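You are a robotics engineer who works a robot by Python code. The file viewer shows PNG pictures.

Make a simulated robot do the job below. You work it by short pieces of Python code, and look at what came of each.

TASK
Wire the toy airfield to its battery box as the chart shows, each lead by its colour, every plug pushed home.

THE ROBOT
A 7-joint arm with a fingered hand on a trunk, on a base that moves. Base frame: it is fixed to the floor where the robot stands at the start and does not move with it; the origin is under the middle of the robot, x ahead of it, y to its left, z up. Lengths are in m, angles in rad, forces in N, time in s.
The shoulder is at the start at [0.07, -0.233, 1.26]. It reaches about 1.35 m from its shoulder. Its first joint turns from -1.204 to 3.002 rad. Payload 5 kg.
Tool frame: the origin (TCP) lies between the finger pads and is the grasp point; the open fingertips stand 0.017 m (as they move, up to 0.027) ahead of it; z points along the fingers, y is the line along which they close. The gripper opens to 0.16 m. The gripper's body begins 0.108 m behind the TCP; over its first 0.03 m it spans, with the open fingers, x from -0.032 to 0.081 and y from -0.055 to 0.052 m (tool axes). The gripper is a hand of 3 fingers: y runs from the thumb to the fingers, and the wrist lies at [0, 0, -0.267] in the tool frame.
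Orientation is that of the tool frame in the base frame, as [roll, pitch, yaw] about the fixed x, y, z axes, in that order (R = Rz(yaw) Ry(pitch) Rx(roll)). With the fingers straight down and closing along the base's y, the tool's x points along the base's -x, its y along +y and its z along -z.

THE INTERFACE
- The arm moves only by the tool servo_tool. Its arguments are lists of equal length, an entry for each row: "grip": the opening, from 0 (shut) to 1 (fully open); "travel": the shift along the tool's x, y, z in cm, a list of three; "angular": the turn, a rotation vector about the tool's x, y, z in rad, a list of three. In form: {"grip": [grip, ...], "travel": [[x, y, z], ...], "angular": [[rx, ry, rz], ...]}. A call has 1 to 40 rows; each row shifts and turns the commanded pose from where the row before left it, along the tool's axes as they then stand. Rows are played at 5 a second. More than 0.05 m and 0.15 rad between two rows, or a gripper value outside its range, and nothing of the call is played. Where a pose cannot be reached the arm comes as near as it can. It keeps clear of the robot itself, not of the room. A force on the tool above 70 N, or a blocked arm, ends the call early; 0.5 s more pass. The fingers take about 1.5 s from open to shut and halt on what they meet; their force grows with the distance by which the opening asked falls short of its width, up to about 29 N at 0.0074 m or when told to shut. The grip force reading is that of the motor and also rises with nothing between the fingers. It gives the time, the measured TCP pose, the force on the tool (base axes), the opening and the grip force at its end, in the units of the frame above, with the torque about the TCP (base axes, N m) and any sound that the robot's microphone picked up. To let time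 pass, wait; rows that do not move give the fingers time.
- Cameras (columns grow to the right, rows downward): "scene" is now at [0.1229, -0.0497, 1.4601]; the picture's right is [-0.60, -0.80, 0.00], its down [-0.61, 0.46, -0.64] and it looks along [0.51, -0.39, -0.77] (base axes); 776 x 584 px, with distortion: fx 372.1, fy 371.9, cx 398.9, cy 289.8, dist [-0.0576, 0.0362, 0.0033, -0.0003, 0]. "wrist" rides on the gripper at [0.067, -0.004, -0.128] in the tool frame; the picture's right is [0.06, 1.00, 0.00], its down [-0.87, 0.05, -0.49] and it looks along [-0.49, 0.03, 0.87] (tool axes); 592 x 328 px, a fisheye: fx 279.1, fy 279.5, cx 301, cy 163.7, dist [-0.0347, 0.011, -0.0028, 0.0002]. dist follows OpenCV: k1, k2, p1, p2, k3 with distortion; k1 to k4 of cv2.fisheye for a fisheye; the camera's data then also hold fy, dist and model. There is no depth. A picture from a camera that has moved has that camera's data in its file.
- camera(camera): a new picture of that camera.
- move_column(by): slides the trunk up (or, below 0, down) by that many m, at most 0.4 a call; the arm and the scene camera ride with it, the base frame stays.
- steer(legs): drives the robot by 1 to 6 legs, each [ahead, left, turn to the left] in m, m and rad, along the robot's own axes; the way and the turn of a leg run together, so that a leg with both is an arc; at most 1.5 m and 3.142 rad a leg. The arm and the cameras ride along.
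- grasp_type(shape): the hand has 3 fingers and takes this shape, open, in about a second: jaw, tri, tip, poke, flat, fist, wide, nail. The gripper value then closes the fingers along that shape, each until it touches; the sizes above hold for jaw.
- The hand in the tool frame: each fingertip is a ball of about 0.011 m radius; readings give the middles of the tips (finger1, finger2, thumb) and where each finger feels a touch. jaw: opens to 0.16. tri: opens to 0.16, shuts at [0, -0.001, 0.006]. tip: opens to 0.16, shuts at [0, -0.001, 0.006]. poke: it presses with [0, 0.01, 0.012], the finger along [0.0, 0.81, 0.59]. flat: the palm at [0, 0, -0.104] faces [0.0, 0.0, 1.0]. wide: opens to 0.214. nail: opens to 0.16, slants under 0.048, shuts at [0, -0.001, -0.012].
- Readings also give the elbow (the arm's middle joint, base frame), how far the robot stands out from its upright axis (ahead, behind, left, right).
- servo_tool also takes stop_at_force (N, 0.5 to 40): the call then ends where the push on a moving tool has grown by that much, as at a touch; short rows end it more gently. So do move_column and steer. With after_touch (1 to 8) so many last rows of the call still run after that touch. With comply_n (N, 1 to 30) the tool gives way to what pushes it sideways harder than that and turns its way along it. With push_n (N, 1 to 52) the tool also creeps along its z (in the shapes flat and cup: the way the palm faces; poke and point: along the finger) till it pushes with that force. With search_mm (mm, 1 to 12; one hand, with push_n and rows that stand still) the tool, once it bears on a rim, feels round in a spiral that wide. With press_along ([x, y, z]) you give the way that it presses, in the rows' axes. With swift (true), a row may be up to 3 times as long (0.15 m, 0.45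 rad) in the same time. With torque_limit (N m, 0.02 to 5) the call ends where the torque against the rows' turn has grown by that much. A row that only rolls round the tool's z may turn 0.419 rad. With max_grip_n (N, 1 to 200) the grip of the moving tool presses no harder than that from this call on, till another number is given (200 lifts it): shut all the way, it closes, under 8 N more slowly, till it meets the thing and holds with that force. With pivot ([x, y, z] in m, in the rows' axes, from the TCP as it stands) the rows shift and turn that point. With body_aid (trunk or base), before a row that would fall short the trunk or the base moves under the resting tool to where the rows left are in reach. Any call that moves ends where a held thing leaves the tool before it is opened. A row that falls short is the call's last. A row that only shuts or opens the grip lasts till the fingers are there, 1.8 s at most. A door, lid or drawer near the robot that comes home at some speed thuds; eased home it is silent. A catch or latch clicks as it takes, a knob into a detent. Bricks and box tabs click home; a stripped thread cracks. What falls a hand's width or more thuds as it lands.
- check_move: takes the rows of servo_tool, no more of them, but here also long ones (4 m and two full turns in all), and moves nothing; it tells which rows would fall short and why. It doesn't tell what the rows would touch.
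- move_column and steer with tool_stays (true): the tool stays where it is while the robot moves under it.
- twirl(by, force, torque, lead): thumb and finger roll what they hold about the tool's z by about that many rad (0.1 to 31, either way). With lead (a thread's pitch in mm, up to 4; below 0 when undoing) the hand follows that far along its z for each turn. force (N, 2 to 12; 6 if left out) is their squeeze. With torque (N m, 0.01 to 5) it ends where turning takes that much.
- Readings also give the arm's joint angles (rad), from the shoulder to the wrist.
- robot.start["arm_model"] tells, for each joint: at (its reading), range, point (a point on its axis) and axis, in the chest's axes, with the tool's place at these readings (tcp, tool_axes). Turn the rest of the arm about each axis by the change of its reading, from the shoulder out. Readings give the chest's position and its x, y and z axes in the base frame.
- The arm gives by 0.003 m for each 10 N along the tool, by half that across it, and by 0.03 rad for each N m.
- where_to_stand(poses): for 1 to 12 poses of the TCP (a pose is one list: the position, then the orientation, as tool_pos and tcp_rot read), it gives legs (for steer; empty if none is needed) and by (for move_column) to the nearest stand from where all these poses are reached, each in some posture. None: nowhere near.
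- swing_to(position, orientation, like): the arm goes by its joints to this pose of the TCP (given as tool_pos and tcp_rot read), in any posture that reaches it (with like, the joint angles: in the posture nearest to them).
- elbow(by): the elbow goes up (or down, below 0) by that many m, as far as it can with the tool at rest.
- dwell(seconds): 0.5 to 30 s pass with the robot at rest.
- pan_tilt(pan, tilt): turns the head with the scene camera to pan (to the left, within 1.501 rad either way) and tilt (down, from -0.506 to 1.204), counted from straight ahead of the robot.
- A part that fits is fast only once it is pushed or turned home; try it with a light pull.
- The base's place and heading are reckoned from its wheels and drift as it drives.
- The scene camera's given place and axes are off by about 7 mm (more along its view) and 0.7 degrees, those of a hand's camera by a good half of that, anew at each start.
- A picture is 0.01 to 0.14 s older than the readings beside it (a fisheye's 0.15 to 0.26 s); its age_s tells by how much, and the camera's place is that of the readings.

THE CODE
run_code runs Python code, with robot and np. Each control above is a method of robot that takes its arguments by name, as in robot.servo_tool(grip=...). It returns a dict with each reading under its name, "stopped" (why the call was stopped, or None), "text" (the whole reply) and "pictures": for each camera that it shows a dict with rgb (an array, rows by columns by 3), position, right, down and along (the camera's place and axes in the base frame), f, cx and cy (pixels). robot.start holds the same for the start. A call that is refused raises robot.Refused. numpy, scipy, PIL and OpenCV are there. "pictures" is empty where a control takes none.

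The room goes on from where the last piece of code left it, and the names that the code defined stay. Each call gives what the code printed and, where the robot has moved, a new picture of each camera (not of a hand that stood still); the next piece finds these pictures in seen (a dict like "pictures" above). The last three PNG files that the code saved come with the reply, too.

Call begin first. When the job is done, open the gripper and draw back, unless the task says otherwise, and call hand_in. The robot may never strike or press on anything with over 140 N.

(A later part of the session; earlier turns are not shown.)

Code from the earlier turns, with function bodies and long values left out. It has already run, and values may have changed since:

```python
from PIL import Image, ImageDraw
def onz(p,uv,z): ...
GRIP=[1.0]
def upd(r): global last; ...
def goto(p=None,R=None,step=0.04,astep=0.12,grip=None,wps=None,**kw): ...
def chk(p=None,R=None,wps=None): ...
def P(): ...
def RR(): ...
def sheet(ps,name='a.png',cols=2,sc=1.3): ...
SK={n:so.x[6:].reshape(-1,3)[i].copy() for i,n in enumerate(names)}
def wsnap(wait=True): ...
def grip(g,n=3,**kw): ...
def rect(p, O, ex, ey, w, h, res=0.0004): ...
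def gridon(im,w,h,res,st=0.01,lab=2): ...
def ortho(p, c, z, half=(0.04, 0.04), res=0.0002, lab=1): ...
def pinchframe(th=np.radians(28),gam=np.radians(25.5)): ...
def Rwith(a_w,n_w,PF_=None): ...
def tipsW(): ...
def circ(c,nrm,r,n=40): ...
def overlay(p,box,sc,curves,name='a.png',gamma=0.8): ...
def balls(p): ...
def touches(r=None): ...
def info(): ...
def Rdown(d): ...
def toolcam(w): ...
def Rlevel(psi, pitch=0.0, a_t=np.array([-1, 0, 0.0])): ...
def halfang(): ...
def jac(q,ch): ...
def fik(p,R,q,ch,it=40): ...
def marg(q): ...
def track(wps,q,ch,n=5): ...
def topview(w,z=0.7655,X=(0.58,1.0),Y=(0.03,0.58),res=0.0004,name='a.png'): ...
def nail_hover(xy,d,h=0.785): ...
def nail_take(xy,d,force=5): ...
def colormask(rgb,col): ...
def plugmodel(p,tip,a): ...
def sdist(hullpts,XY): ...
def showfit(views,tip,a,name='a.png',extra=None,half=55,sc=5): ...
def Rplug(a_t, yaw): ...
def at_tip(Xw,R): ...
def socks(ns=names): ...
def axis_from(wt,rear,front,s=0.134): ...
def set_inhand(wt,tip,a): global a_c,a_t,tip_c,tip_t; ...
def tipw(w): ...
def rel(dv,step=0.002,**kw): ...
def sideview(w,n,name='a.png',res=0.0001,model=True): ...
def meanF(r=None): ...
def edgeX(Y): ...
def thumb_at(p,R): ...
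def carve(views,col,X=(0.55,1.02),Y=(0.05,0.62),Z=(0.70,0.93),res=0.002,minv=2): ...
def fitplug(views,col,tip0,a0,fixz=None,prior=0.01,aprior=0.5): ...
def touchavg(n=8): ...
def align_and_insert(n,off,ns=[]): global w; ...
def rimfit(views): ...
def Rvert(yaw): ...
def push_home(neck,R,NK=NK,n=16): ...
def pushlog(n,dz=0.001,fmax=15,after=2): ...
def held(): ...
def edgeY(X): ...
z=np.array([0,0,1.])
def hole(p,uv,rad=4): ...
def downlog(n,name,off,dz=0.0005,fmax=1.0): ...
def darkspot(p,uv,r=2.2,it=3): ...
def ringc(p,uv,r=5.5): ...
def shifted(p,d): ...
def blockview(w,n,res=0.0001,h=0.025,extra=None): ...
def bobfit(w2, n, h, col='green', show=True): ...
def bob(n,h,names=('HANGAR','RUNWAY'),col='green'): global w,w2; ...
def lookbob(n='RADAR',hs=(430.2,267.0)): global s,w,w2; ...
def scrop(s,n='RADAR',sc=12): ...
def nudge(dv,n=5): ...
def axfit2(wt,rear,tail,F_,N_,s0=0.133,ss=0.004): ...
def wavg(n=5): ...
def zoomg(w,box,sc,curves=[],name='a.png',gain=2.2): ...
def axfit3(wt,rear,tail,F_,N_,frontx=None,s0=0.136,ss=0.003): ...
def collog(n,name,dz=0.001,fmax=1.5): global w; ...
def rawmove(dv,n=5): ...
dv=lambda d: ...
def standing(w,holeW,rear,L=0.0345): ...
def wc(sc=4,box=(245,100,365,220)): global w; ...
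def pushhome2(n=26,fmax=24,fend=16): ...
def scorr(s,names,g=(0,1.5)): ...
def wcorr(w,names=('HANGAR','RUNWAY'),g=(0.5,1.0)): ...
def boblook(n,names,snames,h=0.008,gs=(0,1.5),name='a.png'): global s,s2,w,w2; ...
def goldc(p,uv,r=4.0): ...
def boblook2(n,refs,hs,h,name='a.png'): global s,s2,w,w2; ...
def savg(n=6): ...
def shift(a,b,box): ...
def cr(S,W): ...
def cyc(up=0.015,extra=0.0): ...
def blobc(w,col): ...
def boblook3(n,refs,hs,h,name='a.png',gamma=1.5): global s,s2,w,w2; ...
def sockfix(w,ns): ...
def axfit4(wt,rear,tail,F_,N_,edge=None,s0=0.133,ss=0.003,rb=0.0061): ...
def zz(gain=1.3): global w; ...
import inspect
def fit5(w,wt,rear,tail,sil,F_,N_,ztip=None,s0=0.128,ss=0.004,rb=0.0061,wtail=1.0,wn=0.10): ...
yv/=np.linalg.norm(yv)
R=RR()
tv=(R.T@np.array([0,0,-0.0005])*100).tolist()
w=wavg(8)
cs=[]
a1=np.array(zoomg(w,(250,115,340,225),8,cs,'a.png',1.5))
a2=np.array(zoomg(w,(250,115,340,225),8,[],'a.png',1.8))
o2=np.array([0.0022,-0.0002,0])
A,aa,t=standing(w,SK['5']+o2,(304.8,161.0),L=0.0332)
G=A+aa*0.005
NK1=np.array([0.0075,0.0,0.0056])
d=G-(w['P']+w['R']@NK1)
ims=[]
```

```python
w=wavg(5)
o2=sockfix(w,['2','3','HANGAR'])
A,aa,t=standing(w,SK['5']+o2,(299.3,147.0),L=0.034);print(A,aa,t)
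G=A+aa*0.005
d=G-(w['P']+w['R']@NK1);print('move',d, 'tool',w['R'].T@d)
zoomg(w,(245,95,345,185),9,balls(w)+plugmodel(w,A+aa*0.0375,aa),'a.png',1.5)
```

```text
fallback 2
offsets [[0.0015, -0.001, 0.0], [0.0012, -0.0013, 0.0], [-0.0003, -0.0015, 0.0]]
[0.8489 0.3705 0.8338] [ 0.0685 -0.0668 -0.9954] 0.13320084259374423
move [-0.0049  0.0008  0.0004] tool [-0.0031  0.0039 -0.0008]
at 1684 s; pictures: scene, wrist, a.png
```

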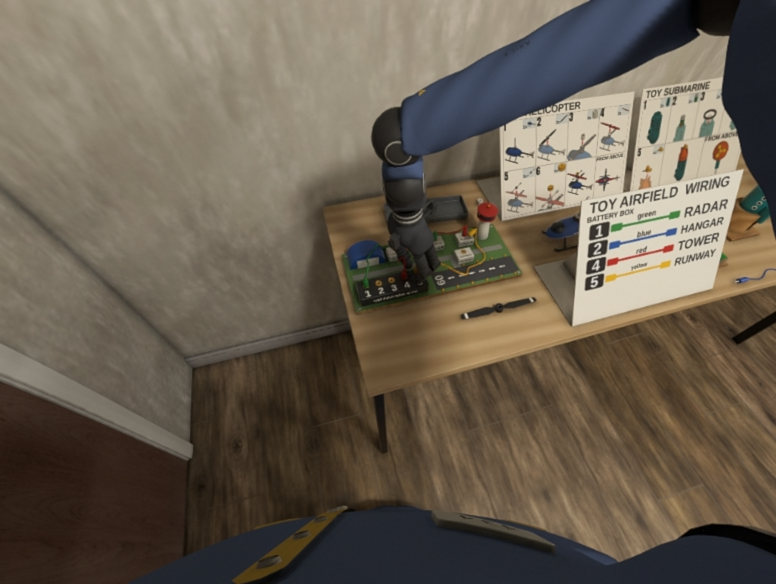

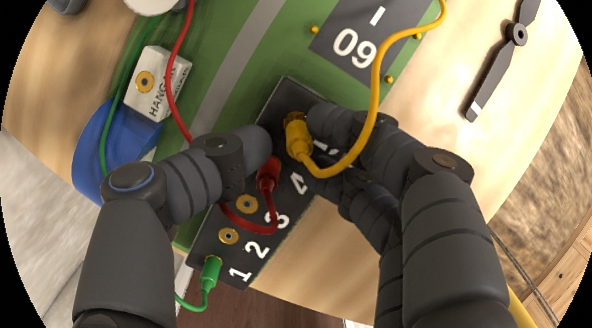

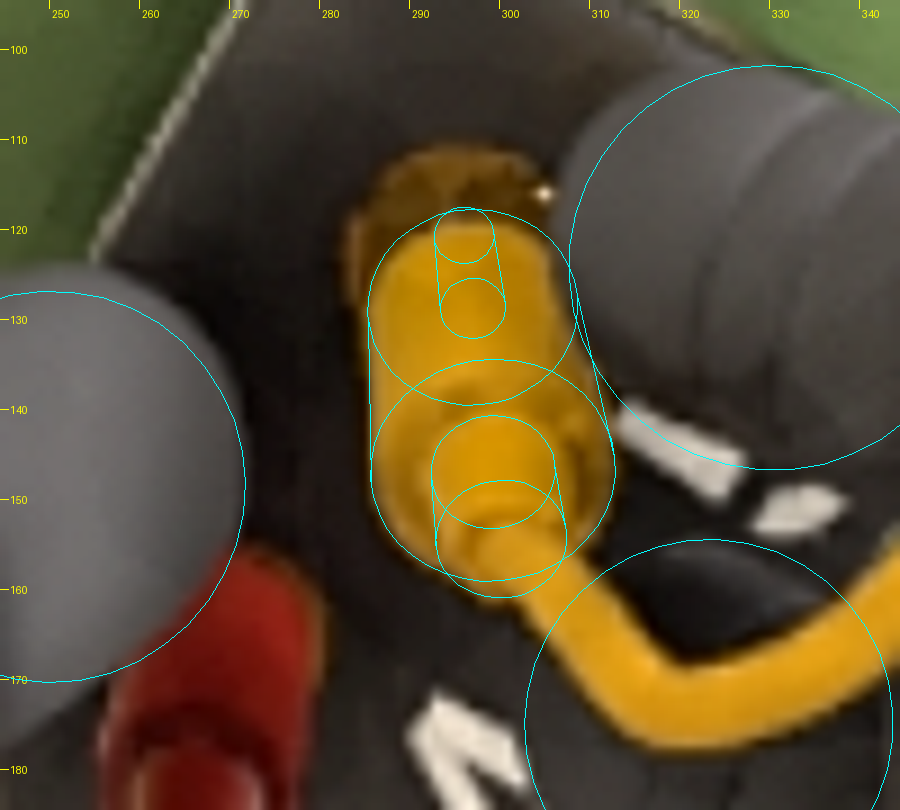

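```python
rawmove([-0.0042,0.0008,0])
ims=[]
def zz2(g=1.5,box=(255,100,335,180)):
    global w
    w=wavg(2);ims.append(np.array(zoomg(w,box,5,[],gain=g)))
zz2()
grip(0.05,n=4,max_grip_n=3);zz2();info()
grip(0.0,n=6,max_grip_n=3);zz2();info()
Image.fromarray(np.hstack(ims)).save('a.png')
```

```text
[0.8456 0.3783 0.8324] [-0.   0.1 -0.1] 0.1 None
t 1688.2 p [0.8457 0.3784 0.8323] F [0.2 0.2 0.2] op 0.0108 gf 3.3 tips [[0.0148, 0.0146, 0.0065], [-0.0158, 0.0138, 0.0051], [0.0001, -0.0154, 0.0043]] touch [[0.0111, 0.0056, 0.0057], None, [0.0053, -0.0063, 0.005]] h [0.068  0.0655 0.0678] {}
t 1690.1 p [0.8458 0.3783 0.8323] F [-0.3 -0.3  0.7] op 0.0108 gf 2.7 tips [[0.0148, 0.0146, 0.0065], [-0.0158, 0.0138, 0.0051], [0.0001, -0.0154, 0.0043]] touch [[0.0112, 0.0066, 0.0054], None, [0.0048, -0.006, 0.0054]] h [0.068  0.0655 0.0678] {}
at 1690 s; pictures: scene, wrist, a.png
```

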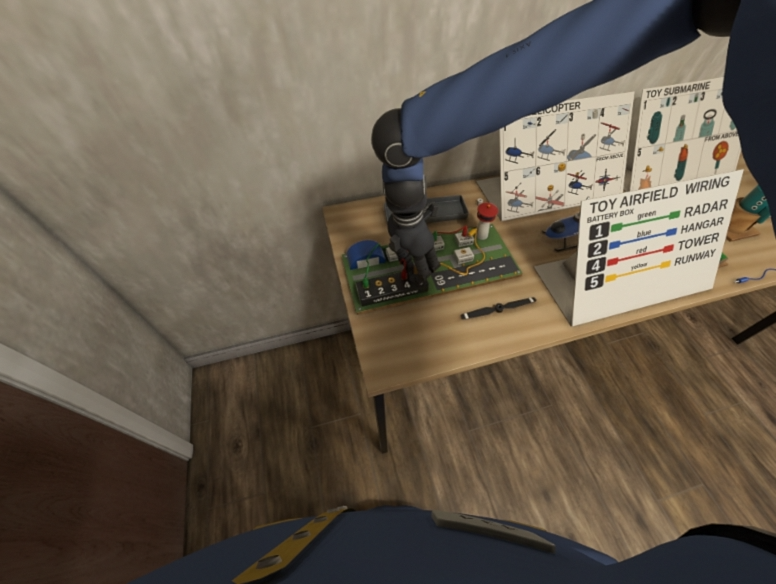

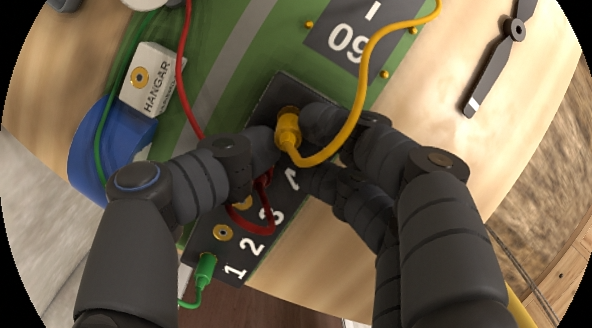

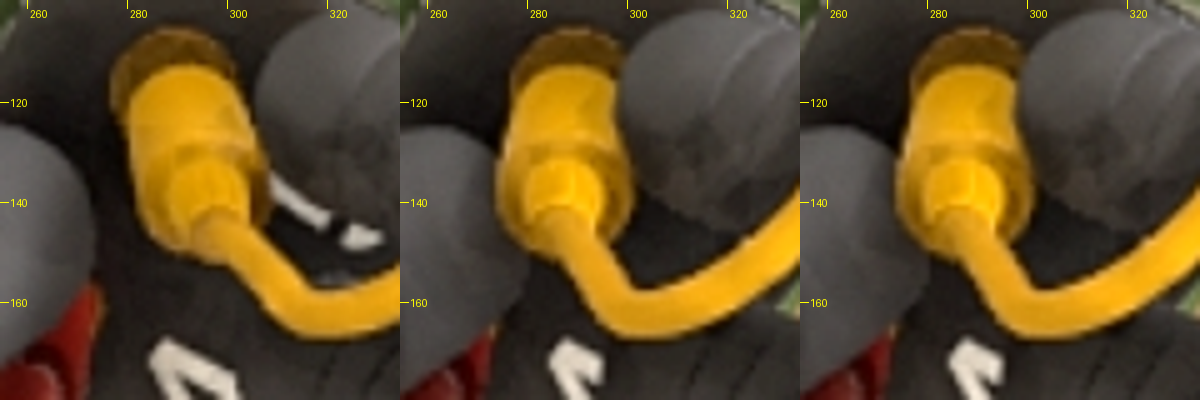

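```python
w=wavg(4)
H=onz(w,np.array([289.0,117.0]),0.800);print(H-SK['5'])
A,aa,t=standing(w,H,(287.3,138.0),L=0.034);print(A,aa)
dn_=np.array([aa[0],aa[1],0])*0.029;print(dn_)
rawmove(dn_)
grip(0.0,n=4,max_grip_n=12);info()
def pushhome3(n,fi=(0,2),fmax=24,fend=14):
    k=None
    for i in range(n):
        R=RR();tv=(R.T@np.array([0,0,-0.001])*100).tolist()
        r=upd(robot.servo_tool(grip=[GRIP[0]]*4,travel=[tv,[0,0,0],[0,0,0],[0,0,0]],angular=[[0,0,0]]*4))
        F=meanF(r);ex=[l for l in r['text'].split('\n') if 'heard' in l]
        print(i,'z %.4f'%P()[2],'F',F,'gf',r['gripper_force'],r.get('touch'),ex)
        if ex and k is None: k=i
        t=r.get('touch')
        if np.linalg.norm(F)>fmax or r['stopped'] or (k is not None and i>=k+2 and F[2]>fend) or not t or any(t[j] is None for j in fi): break
    return k
ims=[];zz2()
pushhome3(8);zz2()
Image.fromarray(np.hstack(ims)).save('a.png')
```

```text
[ 0.0017 -0.0006  0.    ]
[0.8513 0.371  0.8339] [ 0.0154 -0.061  -0.998 ]
[ 0.0004 -0.0018  0.    ]
[0.8456 0.3761 0.8325] [ 0.2 -0.2  0. ] 3.1 [[0.0112, 0.0059, 0.0046], None, [0.0043, -0.006, 0.0046]]
t 1692.7 p [0.8456 0.3761 0.8321] F [0.1 0.  0.3] op 0.0087 gf 12.3 tips [[0.014, 0.0156, 0.0054], [-0.015, 0.0082, 0.0026], [0.0002, -0.0127, 0.0032]] touch [[0.0113, 0.0067, 0.0042], None, [0.0045, -0.0037, 0.0047]] h [0.0688 0.0677 0.0687] {}
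0 z 0.8324 F [ 0.4 -0.4  0.4] gf 12.0 [[0.0121, 0.0088, 0.0052], None, [0.0049, -0.0041, 0.0037]] []
1 z 0.8323 F [ 0.  -0.7  0.5] gf 12.3 [[0.0125, 0.0082, 0.0047], None, [0.0051, -0.004, 0.0043]] []
2 z 0.8303 F [ 0.4 -0.4  1.7] gf 12.1 [[0.0126, 0.0082, 0.0053], None, [0.0048, -0.0031, 0.0047]] []
3 z 0.8289 F [ 0.2 -0.7  2.5] gf 11.9 [[0.0117, 0.0082, 0.0052], None, [0.005, -0.0042, 0.0041]] []
4 z 0.8301 F [ 0.1 -0.5  4.2] gf 12.5 [[0.0117, 0.0078, 0.0044], None, [0.0045, -0.0038, 0.0037]] []
5 z 0.8287 F [0.3 0.3 3.5] gf 11.6 [[0.0117, 0.0082, 0.005], None, [0.005, -0.0041, 0.0037]] []
6 z 0.8263 F [ 0.7 -0.2  3.4] gf 12.4 [[0.0121, 0.0086, 0.0052], None, [0.0052, -0.0037, 0.0039]] []
7 z 0.8262 F [ 0.7 -0.   3.8] gf 12.0 [[0.0126, 0.008, 0.0051], None, [0.0047, -0.0034, 0.0043]] []
at 1701 s; pictures: scene, wrist, a.png
```

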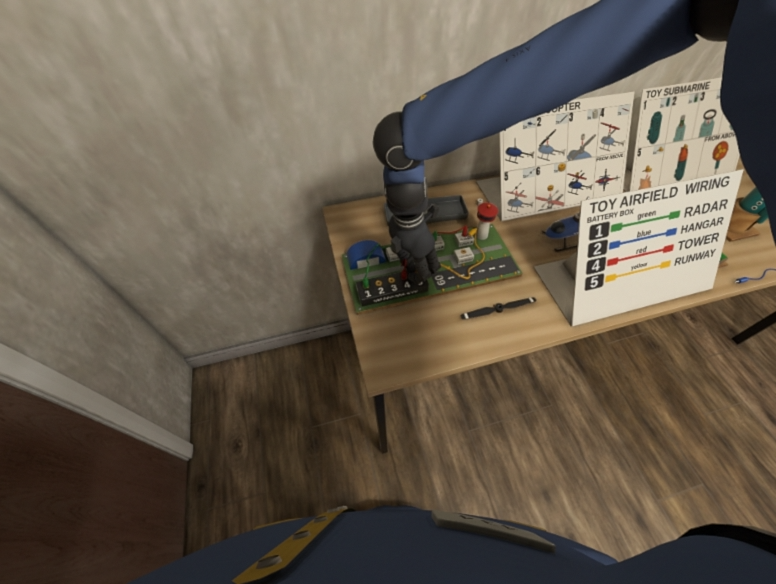

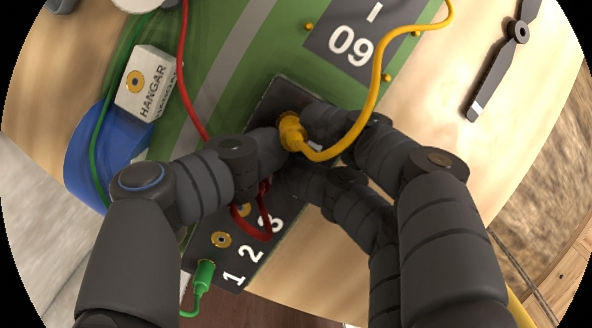

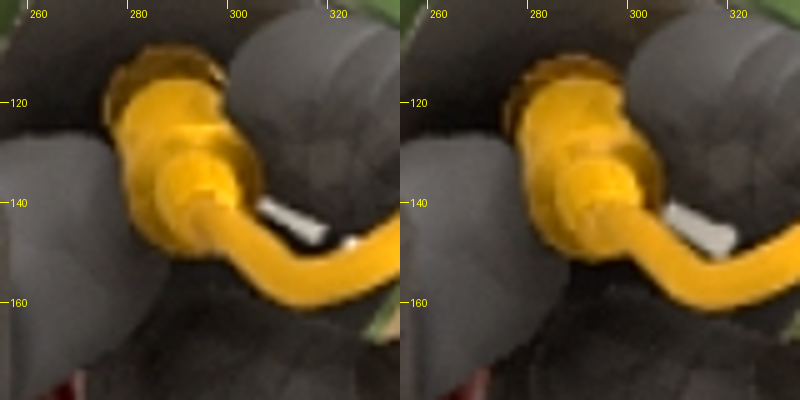

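```python
w=wavg(4)
H=onz(w,np.array([289.0,121.5]),0.800);print(H-SK['5'])
A,aa,t=standing(w,H,(293.6,138.3),L=0.030);print(A,aa)
dn_=np.array([aa[0],aa[1],0])*0.025*0.8;print(dn_)
rawmove(dn_)
ims=[];zz2()
pushhome3(12,fend=11);zz2()
Image.fromarray(np.hstack(ims)).save('a.png')
```

```text
[ 0.0018 -0.0014  0.    ]
[0.8497 0.3672 0.8299] [ 0.0708  0.0289 -0.9971]
[0.0014 0.0006 0.    ]
[0.846  0.3762 0.8255] [-0.2  0.1  3.9] 11.9 [[0.0109, 0.0079, 0.0053], None, [0.0055, -0.0043, 0.0048]]
0 z 0.8253 F [-0.2 -0.3  5.5] gf 12.0 [[0.0112, 0.0089, 0.0051], None, [0.0057, -0.0028, 0.0042]] []
1 z 0.8252 F [-0.6 -0.5  5.3] gf 12.7 [[0.0112, 0.0081, 0.0046], None, [0.005, -0.0025, 0.0037]] []
2 z 0.8249 F [-0.1 -0.   6.2] gf 12.1 [[0.0105, 0.008, 0.005], None, [0.0045, -0.0021, 0.0039]] []
3 z 0.8236 F [-0.4  1.   7.5] gf 12.0 [[0.0107, 0.0084, 0.0051], None, [0.005, -0.0033, 0.0039]] []
4 z 0.8224 F [0.5 0.5 8.8] gf 11.6 [[0.0116, 0.0087, 0.005], None, [0.0049, -0.0032, 0.0031]] []
5 z 0.8223 F [0.2 1.3 9.2] gf 12.4 [[0.0108, 0.0075, 0.0043], None, [0.0052, -0.0035, 0.0028]] []
6 z 0.8215 F [ 0.9  1.1 10. ] gf 12.1 [[0.0111, 0.0084, 0.005], None, [0.005, -0.0035, 0.0037]] []
7 z 0.8198 F [ 0.5  1.5 10.7] gf 11.7 [[0.0109, 0.0084, 0.0048], None, [0.0048, -0.002, 0.0023]] []
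8 z 0.8196 F [0.3 1.4 9.6] gf 12.3 [[0.0108, 0.0081, 0.005], [-0.0204, 0.0031, 0.013], [0.0015, -0.0044, 0.0073]] []
9 z 0.8195 F [ 1.6  0.7 12.1] gf 12.4 [[0.0109, 0.0078, 0.0052], [-0.0209, 0.0028, 0.0137], [-0.0004, -0.0058, 0.0076]] []
10 z 0.8195 F [ 1.7  0.1 14.5] gf 11.5 [[0.0107, 0.0074, 0.0054], [-0.0212, 0.003, 0.0138], [0.0003, -0.0053, 0.0086]] []
11 z 0.8194 F [ 1.   0.1 16.7] gf 11.6 [[0.0116, 0.0081, 0.0067], [-0.0212, 0.0035, 0.0143], [-0.0017, -0.0067, 0.0084]] []
at 1714 s; pictures: scene, wrist, a.png
```

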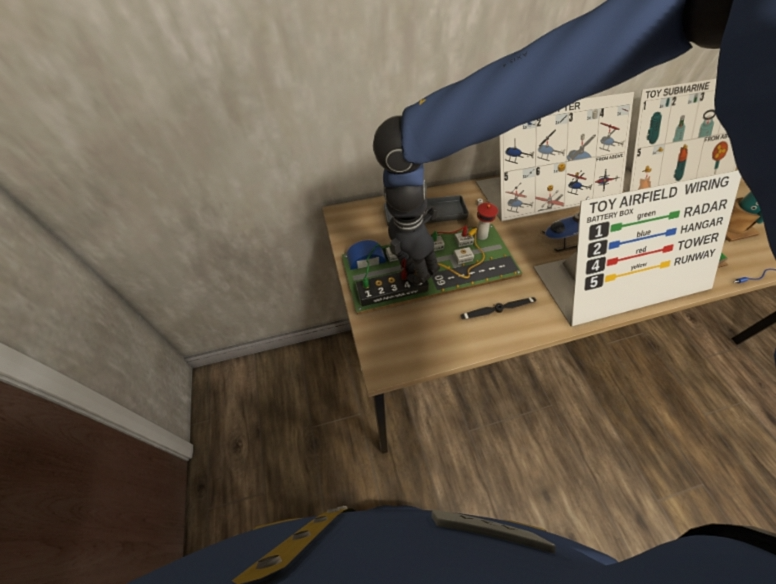

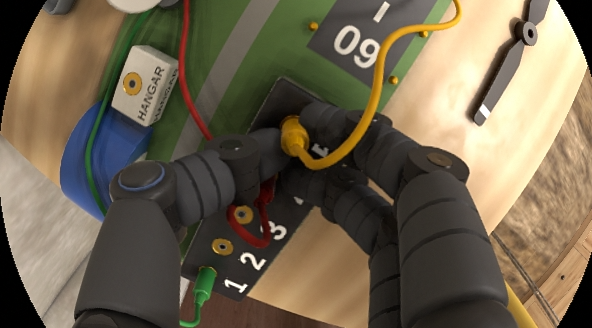

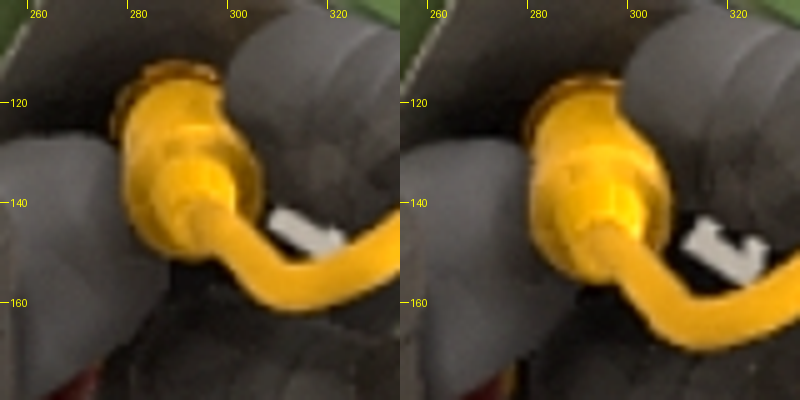

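```python
rawmove([0,0,0.003])
grip(0.1,n=5);info()
rawmove([0,0,0.008]);rawmove([0,0,0.007])
w=wavg(5)
o2=sockfix(w,['2','3','HANGAR']);print(o2)
cs=[]
for n in ['4','5']:
    for h,r_ in [(0,0.0065),(0.024,0.0065)]: cs.append(circ(SK[n]+o2+[0,0,h],z,r_))
a1=np.array(zoomg(w,(245,95,335,205),8,cs+balls(w),'a.png',1.5))
a2=np.array(zoomg(w,(245,95,335,205),8,[],'a.png',1.5))
Image.fromarray(np.hstack([a1,a2])).save('a.png');info()
```

```text
[0.8464 0.3767 0.8195] [1.3 1.  9.4] 11.6 [[0.0104, 0.0087, 0.0057], [-0.0203, 0.0029, 0.0144], [0.0008, -0.0057, 0.0071]]
t 1718.2 p [0.8498 0.3778 0.822 ] F [2.  1.4 8.1] op 0.018 gf 0.0 tips [[0.015, 0.0185, 0.0061], [-0.0153, 0.0189, 0.0061], [0.0004, -0.0217, 0.0054]] touch [None, [-0.0207, 0.0174, 0.0178], [-0.0072, -0.0251, 0.0194]] h [0.0582 0.0544 0.0563] {}
[0.8465 0.3751 0.8241] [0.2 0.1 1.9] 0.0 None
[0.8472 0.3762 0.8308] [ 0.2 -0.3 -0.2] 0.1 None
offsets [[0.0009, -0.0012, 0.0], [0.0009, -0.0011, 0.0], [-0.0005, -0.0015, 0.0]]
[ 0.0009 -0.0012  0.    ]
t 1721.5 p [0.8472 0.3762 0.8307] F [0.2 0.3 0.7] op 0.0157 gf 0.1 tips [[0.015, 0.0185, 0.0061], [-0.0151, 0.019, 0.0057], [-0.0008, -0.0207, 0.005]] touch None h [0.0669 0.0635 0.0653] {}
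at 1721 s; pictures: scene, wrist, a.png
```

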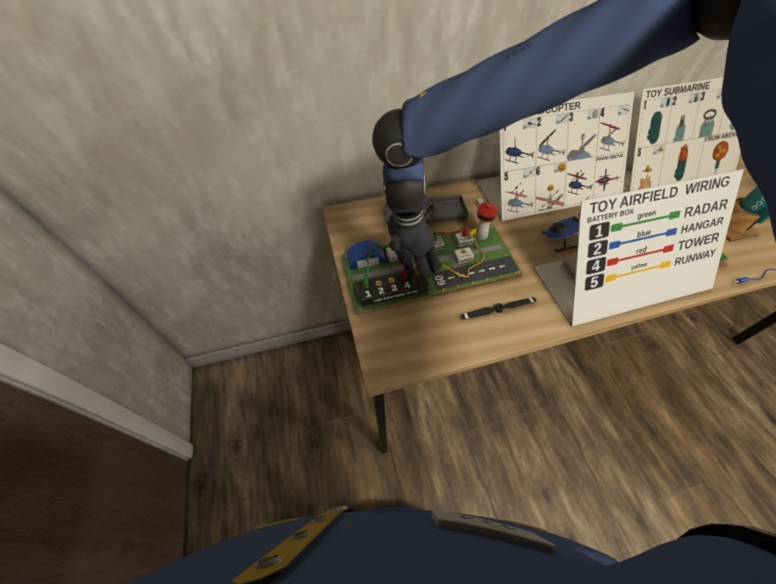

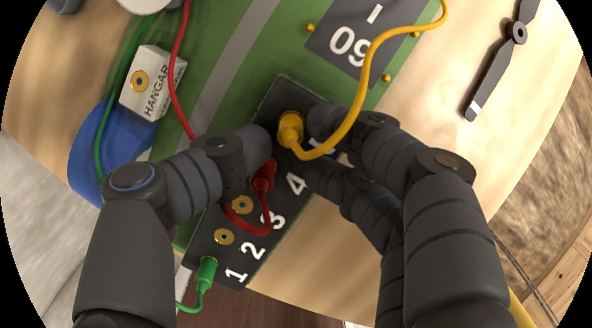

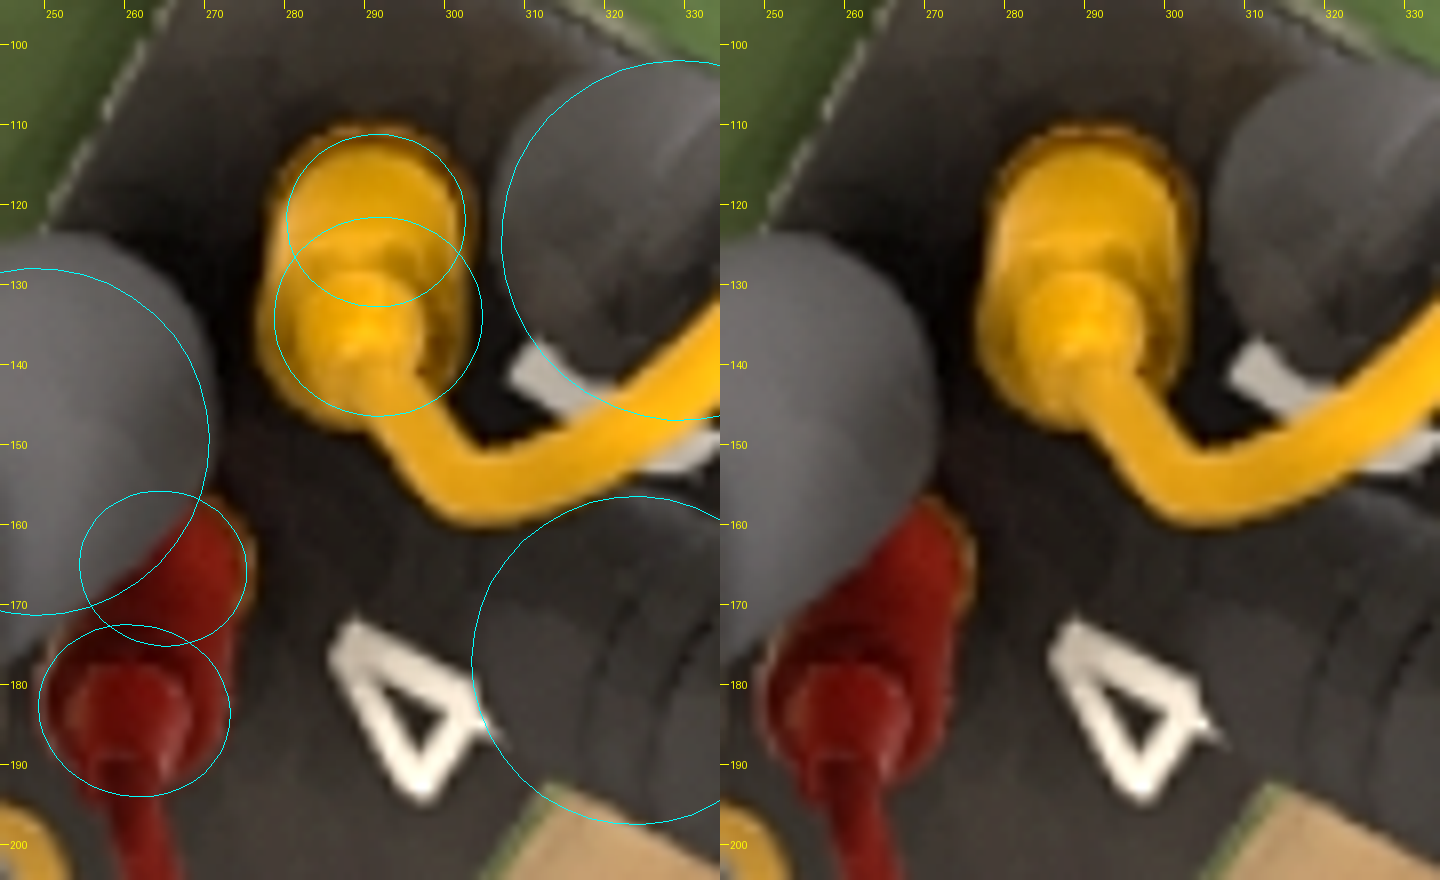

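```python
H=onz(w,np.array([290.5,122.0]),0.800);print(H-SK['5'])
A,aa,t=standing(w,H,(289.5,135.8),L=0.0262);print(A,aa)
G=A-aa*0.0065
d=G-(w['P']+w['R']@np.array([0.0074,0.0005,0.0056]));print(d)
rawmove(d)
ims=[];zz2()
grip(0.0,n=8,max_grip_n=3);info();zz2()
grip(0.0,n=4,max_grip_n=10);info();zz2()
Image.fromarray(np.hstack(ims)).save('a.png')
```

```text
[ 0.0014 -0.0009  0.    ]
[0.8518 0.369  0.8262] [-0.0123 -0.0175 -0.9998]
[0.0013 0.0003 0.0066]
[0.8473 0.3769 0.8371] [ 0.2 -0.1  0.1] 0.2 None
t 1725.2 p [0.8473 0.3768 0.837 ] F [ 0.7 -0.   0.1] op 0.0034 gf 3.4 tips [[0.0156, 0.014, 0.0059], [-0.0143, 0.0049, 0.0048], [-0.001, -0.0139, 0.004]] touch [[0.0104, 0.0068, 0.0085], None, [0.0052, -0.0054, 0.0075]] h [0.0734 0.0705 0.0726] {}
t 1726.6 p [0.8475 0.377  0.8373] F [0.2 0.7 1.1] op 0.0007 gf 8.1 tips [[0.0156, 0.014, 0.0059], [-0.0145, 0.0018, 0.0046], [-0.0005, -0.0121, 0.0038]] touch [[0.0119, 0.0071, 0.0088], None, [0.0039, -0.0044, 0.008]] h [0.0737 0.0709 0.0733] {}
at 1727 s; pictures: scene, wrist, a.png
```

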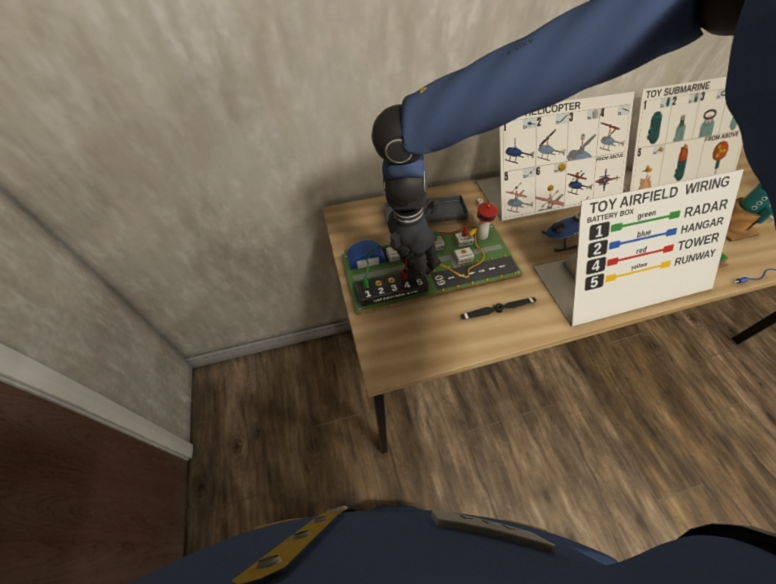

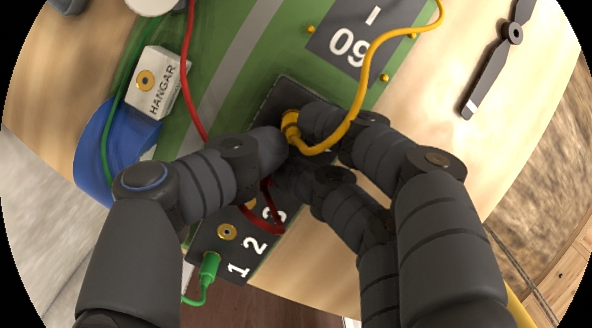

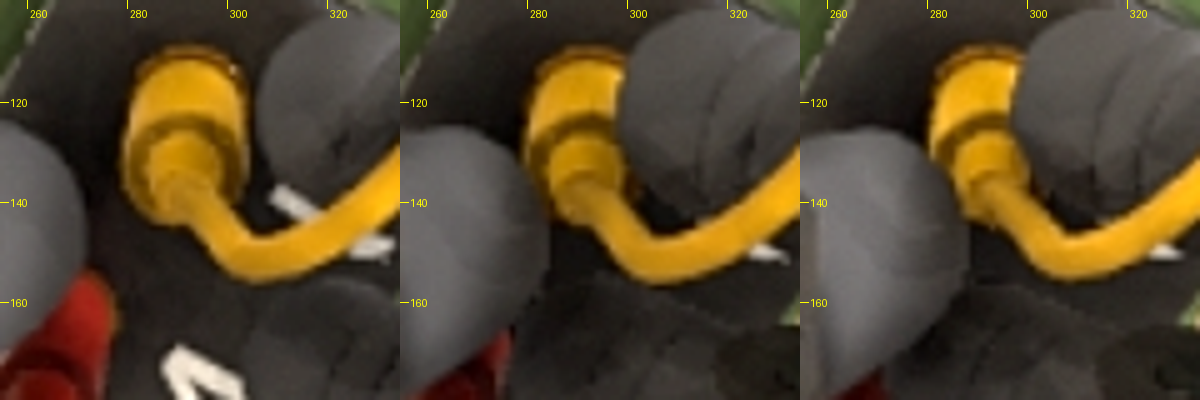

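```python
ims=[];zz2()
k=pushhome3(12,fend=13,fmax=17);zz2()
Image.fromarray(np.hstack(ims)).save('a.png');print(k)
```

```text
0 z 0.8373 F [-0.1  0.   3.3] gf 9.9 [[0.0111, 0.0074, 0.0092], None, [0.0023, -0.0044, 0.0076]] []
1 z 0.8370 F [-0.2 -0.5  3.1] gf 9.2 [[0.0107, 0.0073, 0.0088], None, [0.0018, -0.0043, 0.0072]] []
2 z 0.8352 F [-0.6 -0.5  5.6] gf 9.6 [[0.0108, 0.0068, 0.0076], None, [0.0015, -0.0043, 0.0065]] []
3 z 0.8349 F [-0.7 -0.6  7.7] gf 9.7 [[0.0107, 0.0068, 0.0083], None, [0.0017, -0.0043, 0.0061]] []
4 z 0.8360 F [-0.2 -0.4  9.2] gf 9.6 [[0.0109, 0.0064, 0.0073], None, [0.0021, -0.0041, 0.0066]] []
5 z 0.8348 F [-0.1 -0.5  8.6] gf 9.8 [[0.0111, 0.007, 0.0079], None, [0.0018, -0.004, 0.0063]] []
6 z 0.8325 F [-1.  -1.2  9.2] gf 9.9 [[0.0118, 0.0072, 0.0079], None, [0.002, -0.004, 0.0056]] []
7 z 0.8323 F [-0.1 -1.4  8.5] gf 9.6 [[0.0107, 0.0066, 0.0078], None, [0.0014, -0.0037, 0.0063]] ['heard: snap']
8 z 0.8306 F [-1.2 -0.9  9.3] gf 9.9 [[0.0108, 0.0073, 0.0078], None, [0.0032, -0.0035, 0.0057]] []
9 z 0.8304 F [-1.2 -1.1 11.2] gf 9.8 [[0.0113, 0.0077, 0.0078], None, [0.0036, -0.0041, 0.0063]] []
10 z 0.8315 F [-1.2  0.8 13.4] gf 10.0 [[0.0107, 0.0073, 0.0067], None, [0.0036, -0.0042, 0.006]] []
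7
at 1738 s; pictures: scene, wrist, a.png
```

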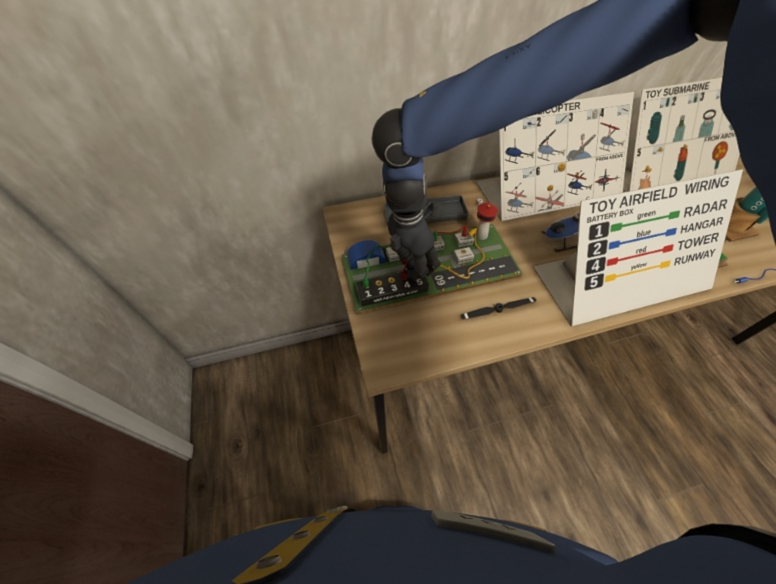

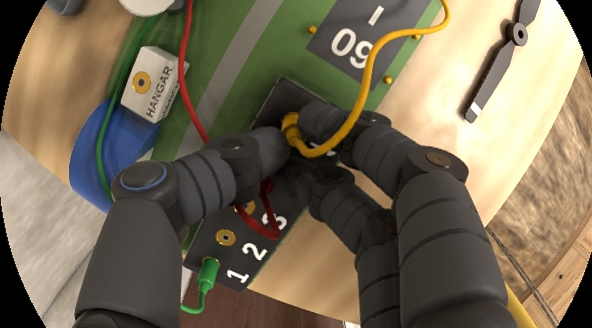

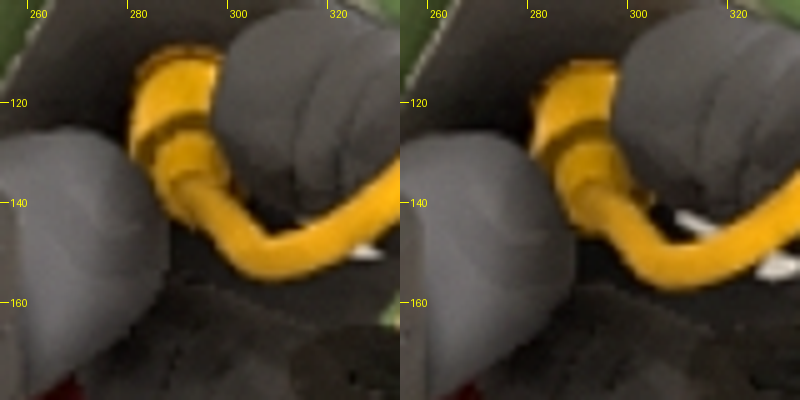

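```python
pushhome3(1,fmax=18)
rawmove([0,0,0.004])
grip(0.12,n=5,max_grip_n=200)
yv=RR()[:,1].copy();yv[2]=0;yv/=np.linalg.norm(yv)
R=RR();tv=(R.T@(yv*0.006+[0,0,0.001])*100).tolist()
GRIP[0]=0.5
upd(robot.servo_tool(grip=[0.2,0.275,0.35,0.425,0.5,0.5,0.5],travel=[tv]*5+[[0,0,0]]*2,angular=[[0,0,0]]*7));info()
w1=wsnap()
goto(P()+[0,0,0.03],step=0.01,stop_at_force=3);info()
w2=wsnap()
sheet([w1,w2])
```

```text
0 z 0.8311 F [-1.   1.  15.7] gf 9.8 [[0.0109, 0.0067, 0.0073], None, [0.0031, -0.0037, 0.0053]] []
[0.8476 0.3765 0.8319] [-0.5  0.7  7. ] 10.2 [[0.0109, 0.0077, 0.0089], None, [0.0033, -0.0031, 0.0058]]
t 1744.9 p [0.822  0.3614 0.8349] F [ 0.4  0.2 -0.8] op 0.0808 gf 0.0 tips [[0.0147, 0.051, 0.0068], [-0.0149, 0.0503, 0.0061], [0.0001, -0.0527, 0.0055]] touch None h [0.071  0.0679 0.0685] {}
t 1747.0 p [0.8221 0.3612 0.8637] F [-0.3 -0.9 -0.3] op 0.0801 gf 0.1 tips [[0.0147, 0.051, 0.0068], [-0.0149, 0.0503, 0.0061], [0.0004, -0.052, 0.0048]] touch None h [0.0998 0.0967 0.098 ] {}
at 1747 s; pictures: scene, wrist, a.png
```

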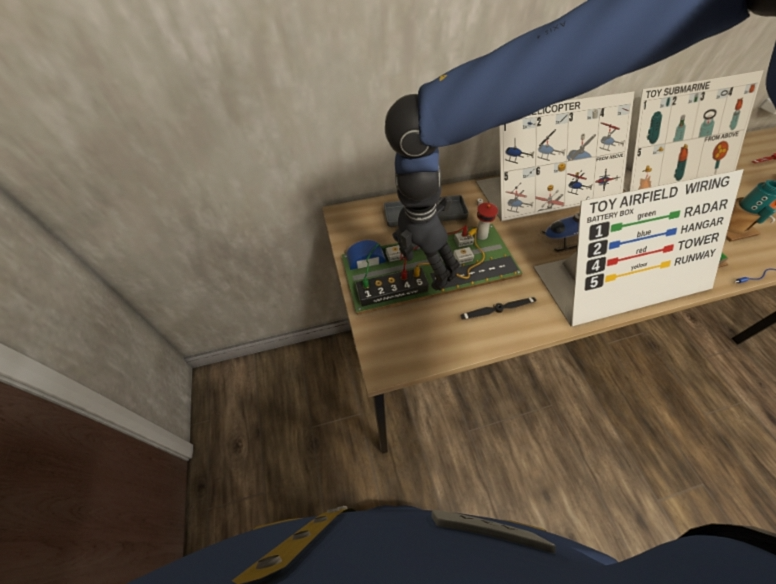

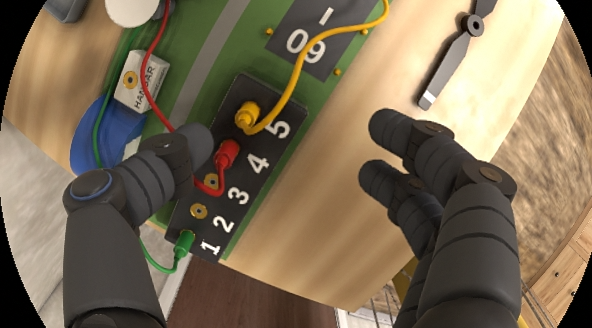

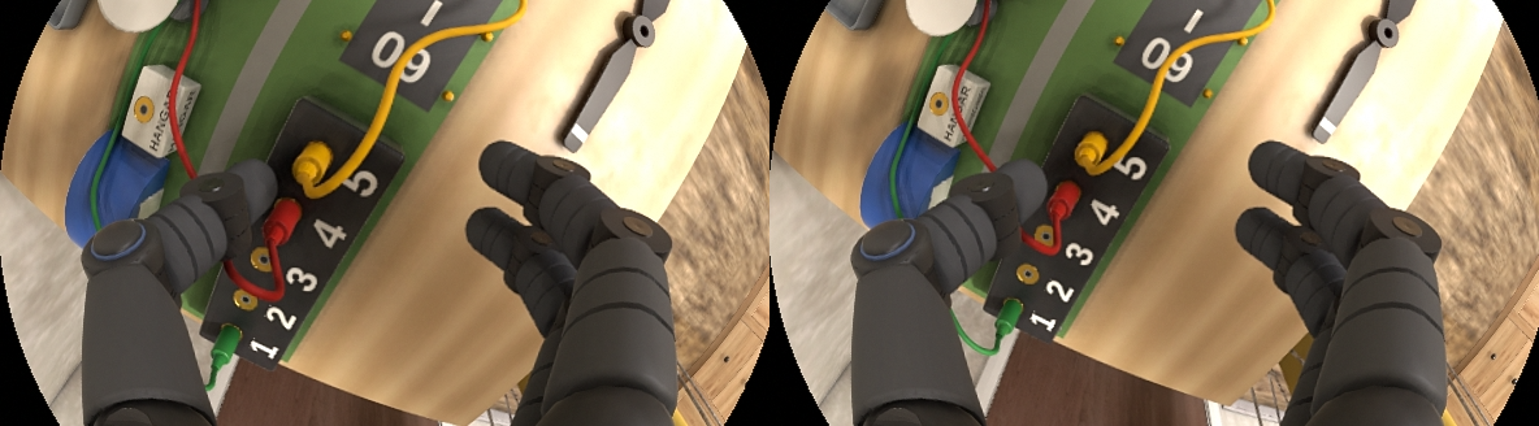

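```python
goto(P()+[0,0,0.05],step=0.02,stop_at_force=4)
views=[]
Rv=Rvert(-1.4)
for p_,R_ in [([0.86,0.25,0.93],Rv),([0.93,0.23,0.92],Rv),([0.88,0.17,0.93],Rvert(-0.6))]:
    c=chk(p_,R_)
    if 'every row is in reach' not in c['text']: print('skip');continue
    goto(p_,R_,step=0.03,grip=0.7);views.append(wavg(2))
sheet(views,cols=2)
topview(views[0],z=0.79,X=(0.75,1.05),Y=(0.08,0.52),res=0.0004,name='b.png')
```

```text
every row is in reach
fingertips at the last pose, as now bent (base frame): [[0.835, -0.129, 0.924], [0.843, -0.1, 0.924], [0.937, -0.141, 0.925]]
every row is in reach
fingertips at the last pose, as now bent (base frame): [[0.875, -0.171, 0.913], [0.882, -0.142, 0.913], [1.008, -0.191, 0.915]]
every row is in reach
fingertips at the last pose, as now bent (base frame): [[0.824, -0.256, 0.924], [0.808, -0.231, 0.924], [0.931, -0.174, 0.926]]
at 1756 s; pictures: scene, wrist, a.png, b.png
```

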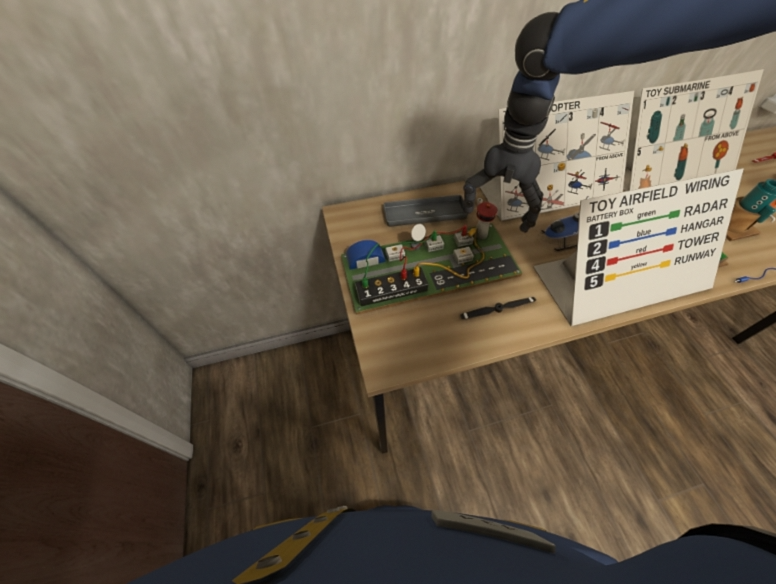

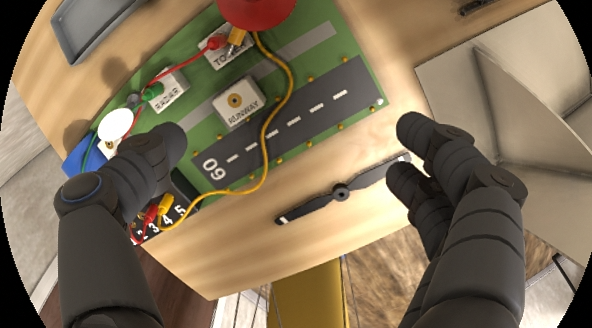

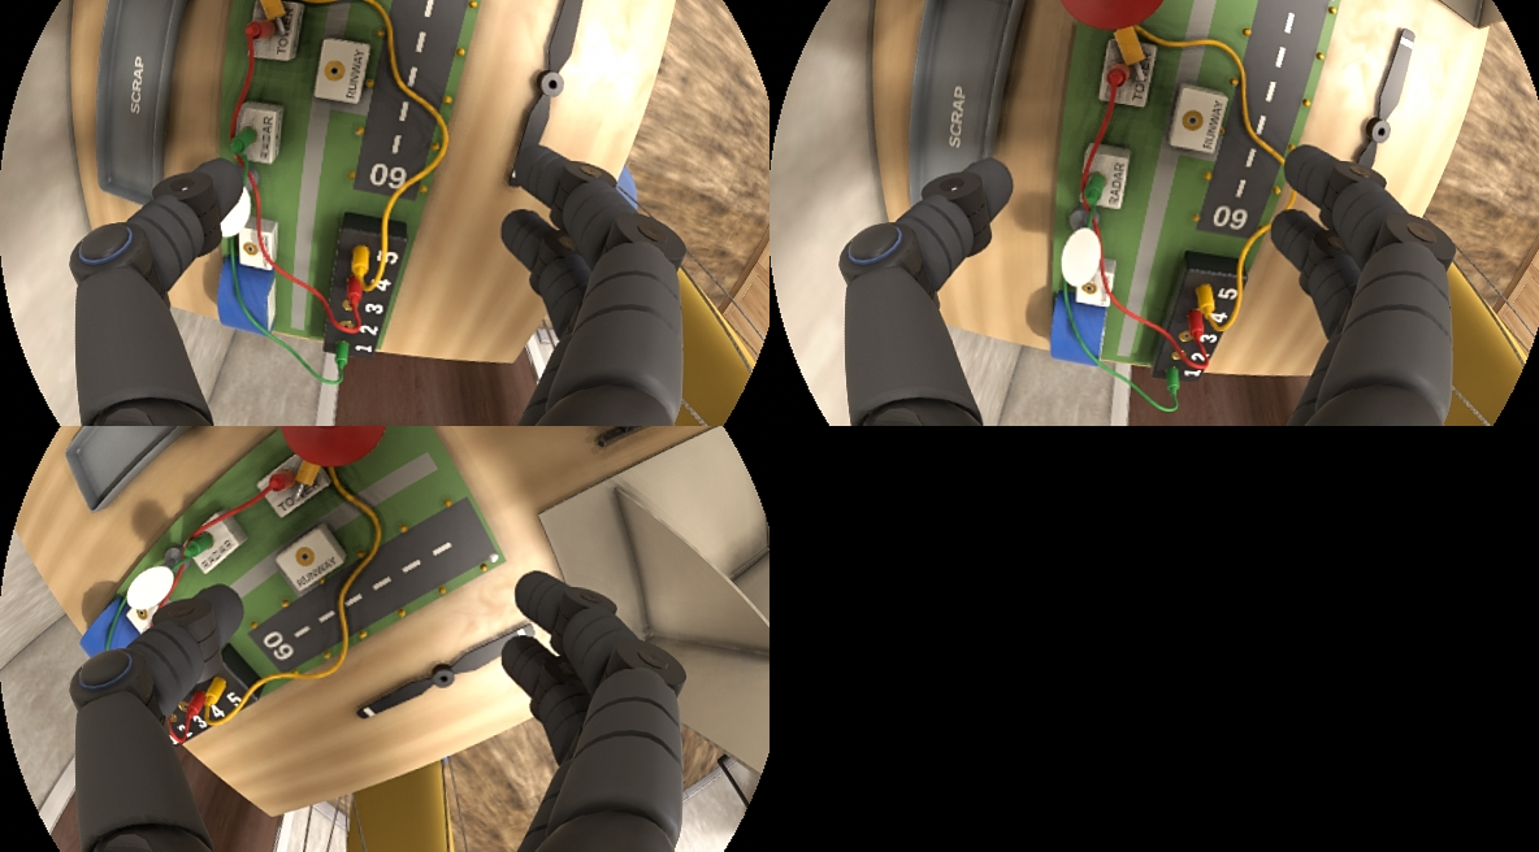

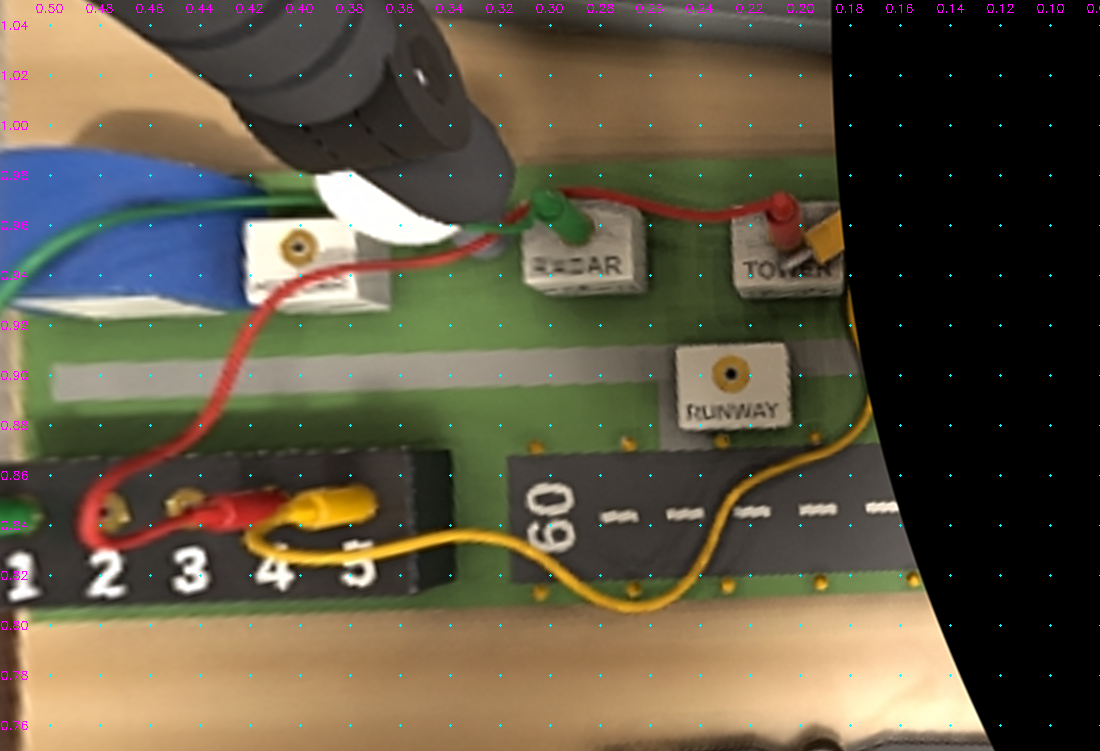

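```python
for p_,R_ in [([0.80,0.30,0.92],Rvert(-0.2)),([0.80,0.33,0.92],Rvert(-1.4))]:
    c=chk(p_,R_)
    if 'every row is in reach' not in c['text']: print('skip');continue
    goto(p_,R_,step=0.03,grip=0.9);views.append(wavg(2))
g=carve(views,'yellow',X=(0.77,1.0),Y=(0.12,0.42),Z=(0.766,0.90),minv=3)
print(len(g))
for Y in np.arange(0.38,0.14,-0.01):
    m=abs(g[:,1]-Y)<0.002
    if m.any(): q=g[m];print('%.2f'%Y,len(q),np.median(q,0).round(3),q.min(0).round(3),q.max(0).round(3))
sheet(views[3:],cols=2)
```

```text
every row is in reach
fingertips at the last pose, as now bent (base frame): [[0.825, -0.119, 0.913], [0.8, -0.102, 0.913], [0.891, -0.001, 0.915]]
every row is in reach
fingertips at the last pose, as now bent (base frame): [[0.781, -0.023, 0.913], [0.788, 0.006, 0.913], [0.945, -0.05, 0.915]]
10163
0.38 277 [0.846 0.378 0.802] [0.842 0.378 0.778] [0.854 0.38  0.832]
0.37 389 [0.848 0.37  0.814] [0.84  0.368 0.79 ] [0.858 0.37  0.85 ]
0.36 227 [0.848 0.36  0.832] [0.836 0.358 0.806] [0.854 0.36  0.86 ]
0.35 48 [0.838 0.35  0.85 ] [0.834 0.348 0.838] [0.85  0.35  0.866]
0.34 54 [0.838 0.339 0.846] [0.836 0.338 0.822] [0.842 0.34  0.862]
0.33 80 [0.84  0.328 0.836] [0.836 0.328 0.816] [0.842 0.33  0.85 ]
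0.32 80 [0.84  0.318 0.83 ] [0.838 0.318 0.766] [0.872 0.32  0.852]
0.31 73 [0.84  0.31  0.824] [0.808 0.308 0.77 ] [0.842 0.31  0.842]
0.30 40 [0.836 0.3   0.82 ] [0.834 0.298 0.81 ] [0.84  0.3   0.832]
0.29 65 [0.828 0.288 0.816] [0.822 0.288 0.804] [0.836 0.29  0.828]
0.28 77 [0.822 0.278 0.814] [0.814 0.278 0.766] [0.872 0.28  0.836]
0.27 78 [0.812 0.27  0.803] [0.808 0.268 0.766] [0.818 0.27  0.82 ]
0.26 119 [0.812 0.258 0.808] [0.808 0.258 0.776] [0.872 0.26  0.896]
0.25 190 [0.816 0.25  0.796] [0.81  0.248 0.766] [0.862 0.25  0.886]
0.24 310 [0.83  0.238 0.782] [0.818 0.238 0.766] [0.902 0.24  0.898]
0.23 411 [0.85 0.23 0.79] [0.81  0.228 0.766] [0.906 0.23  0.832]
0.22 198 [0.86  0.22  0.796] [0.854 0.218 0.766] [0.904 0.22  0.836]
0.21 89 [0.864 0.21  0.782] [0.858 0.208 0.766] [0.866 0.21  0.876]
0.20 118 [0.868 0.198 0.78 ] [0.862 0.198 0.766] [0.958 0.2   0.808]
0.19 488 [0.95  0.19  0.792] [0.812 0.188 0.766] [0.96  0.19  0.836]
0.18 320 [0.92  0.18  0.776] [0.872 0.178 0.766] [0.942 0.18  0.82 ]
0.17 10 [0.884 0.17  0.77 ] [0.884 0.17  0.766] [0.886 0.17  0.776]
0.15 7 [0.814 0.15  0.768] [0.812 0.15  0.766] [0.816 0.15  0.772]
at 1761 s; pictures: scene, wrist, a.png
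```

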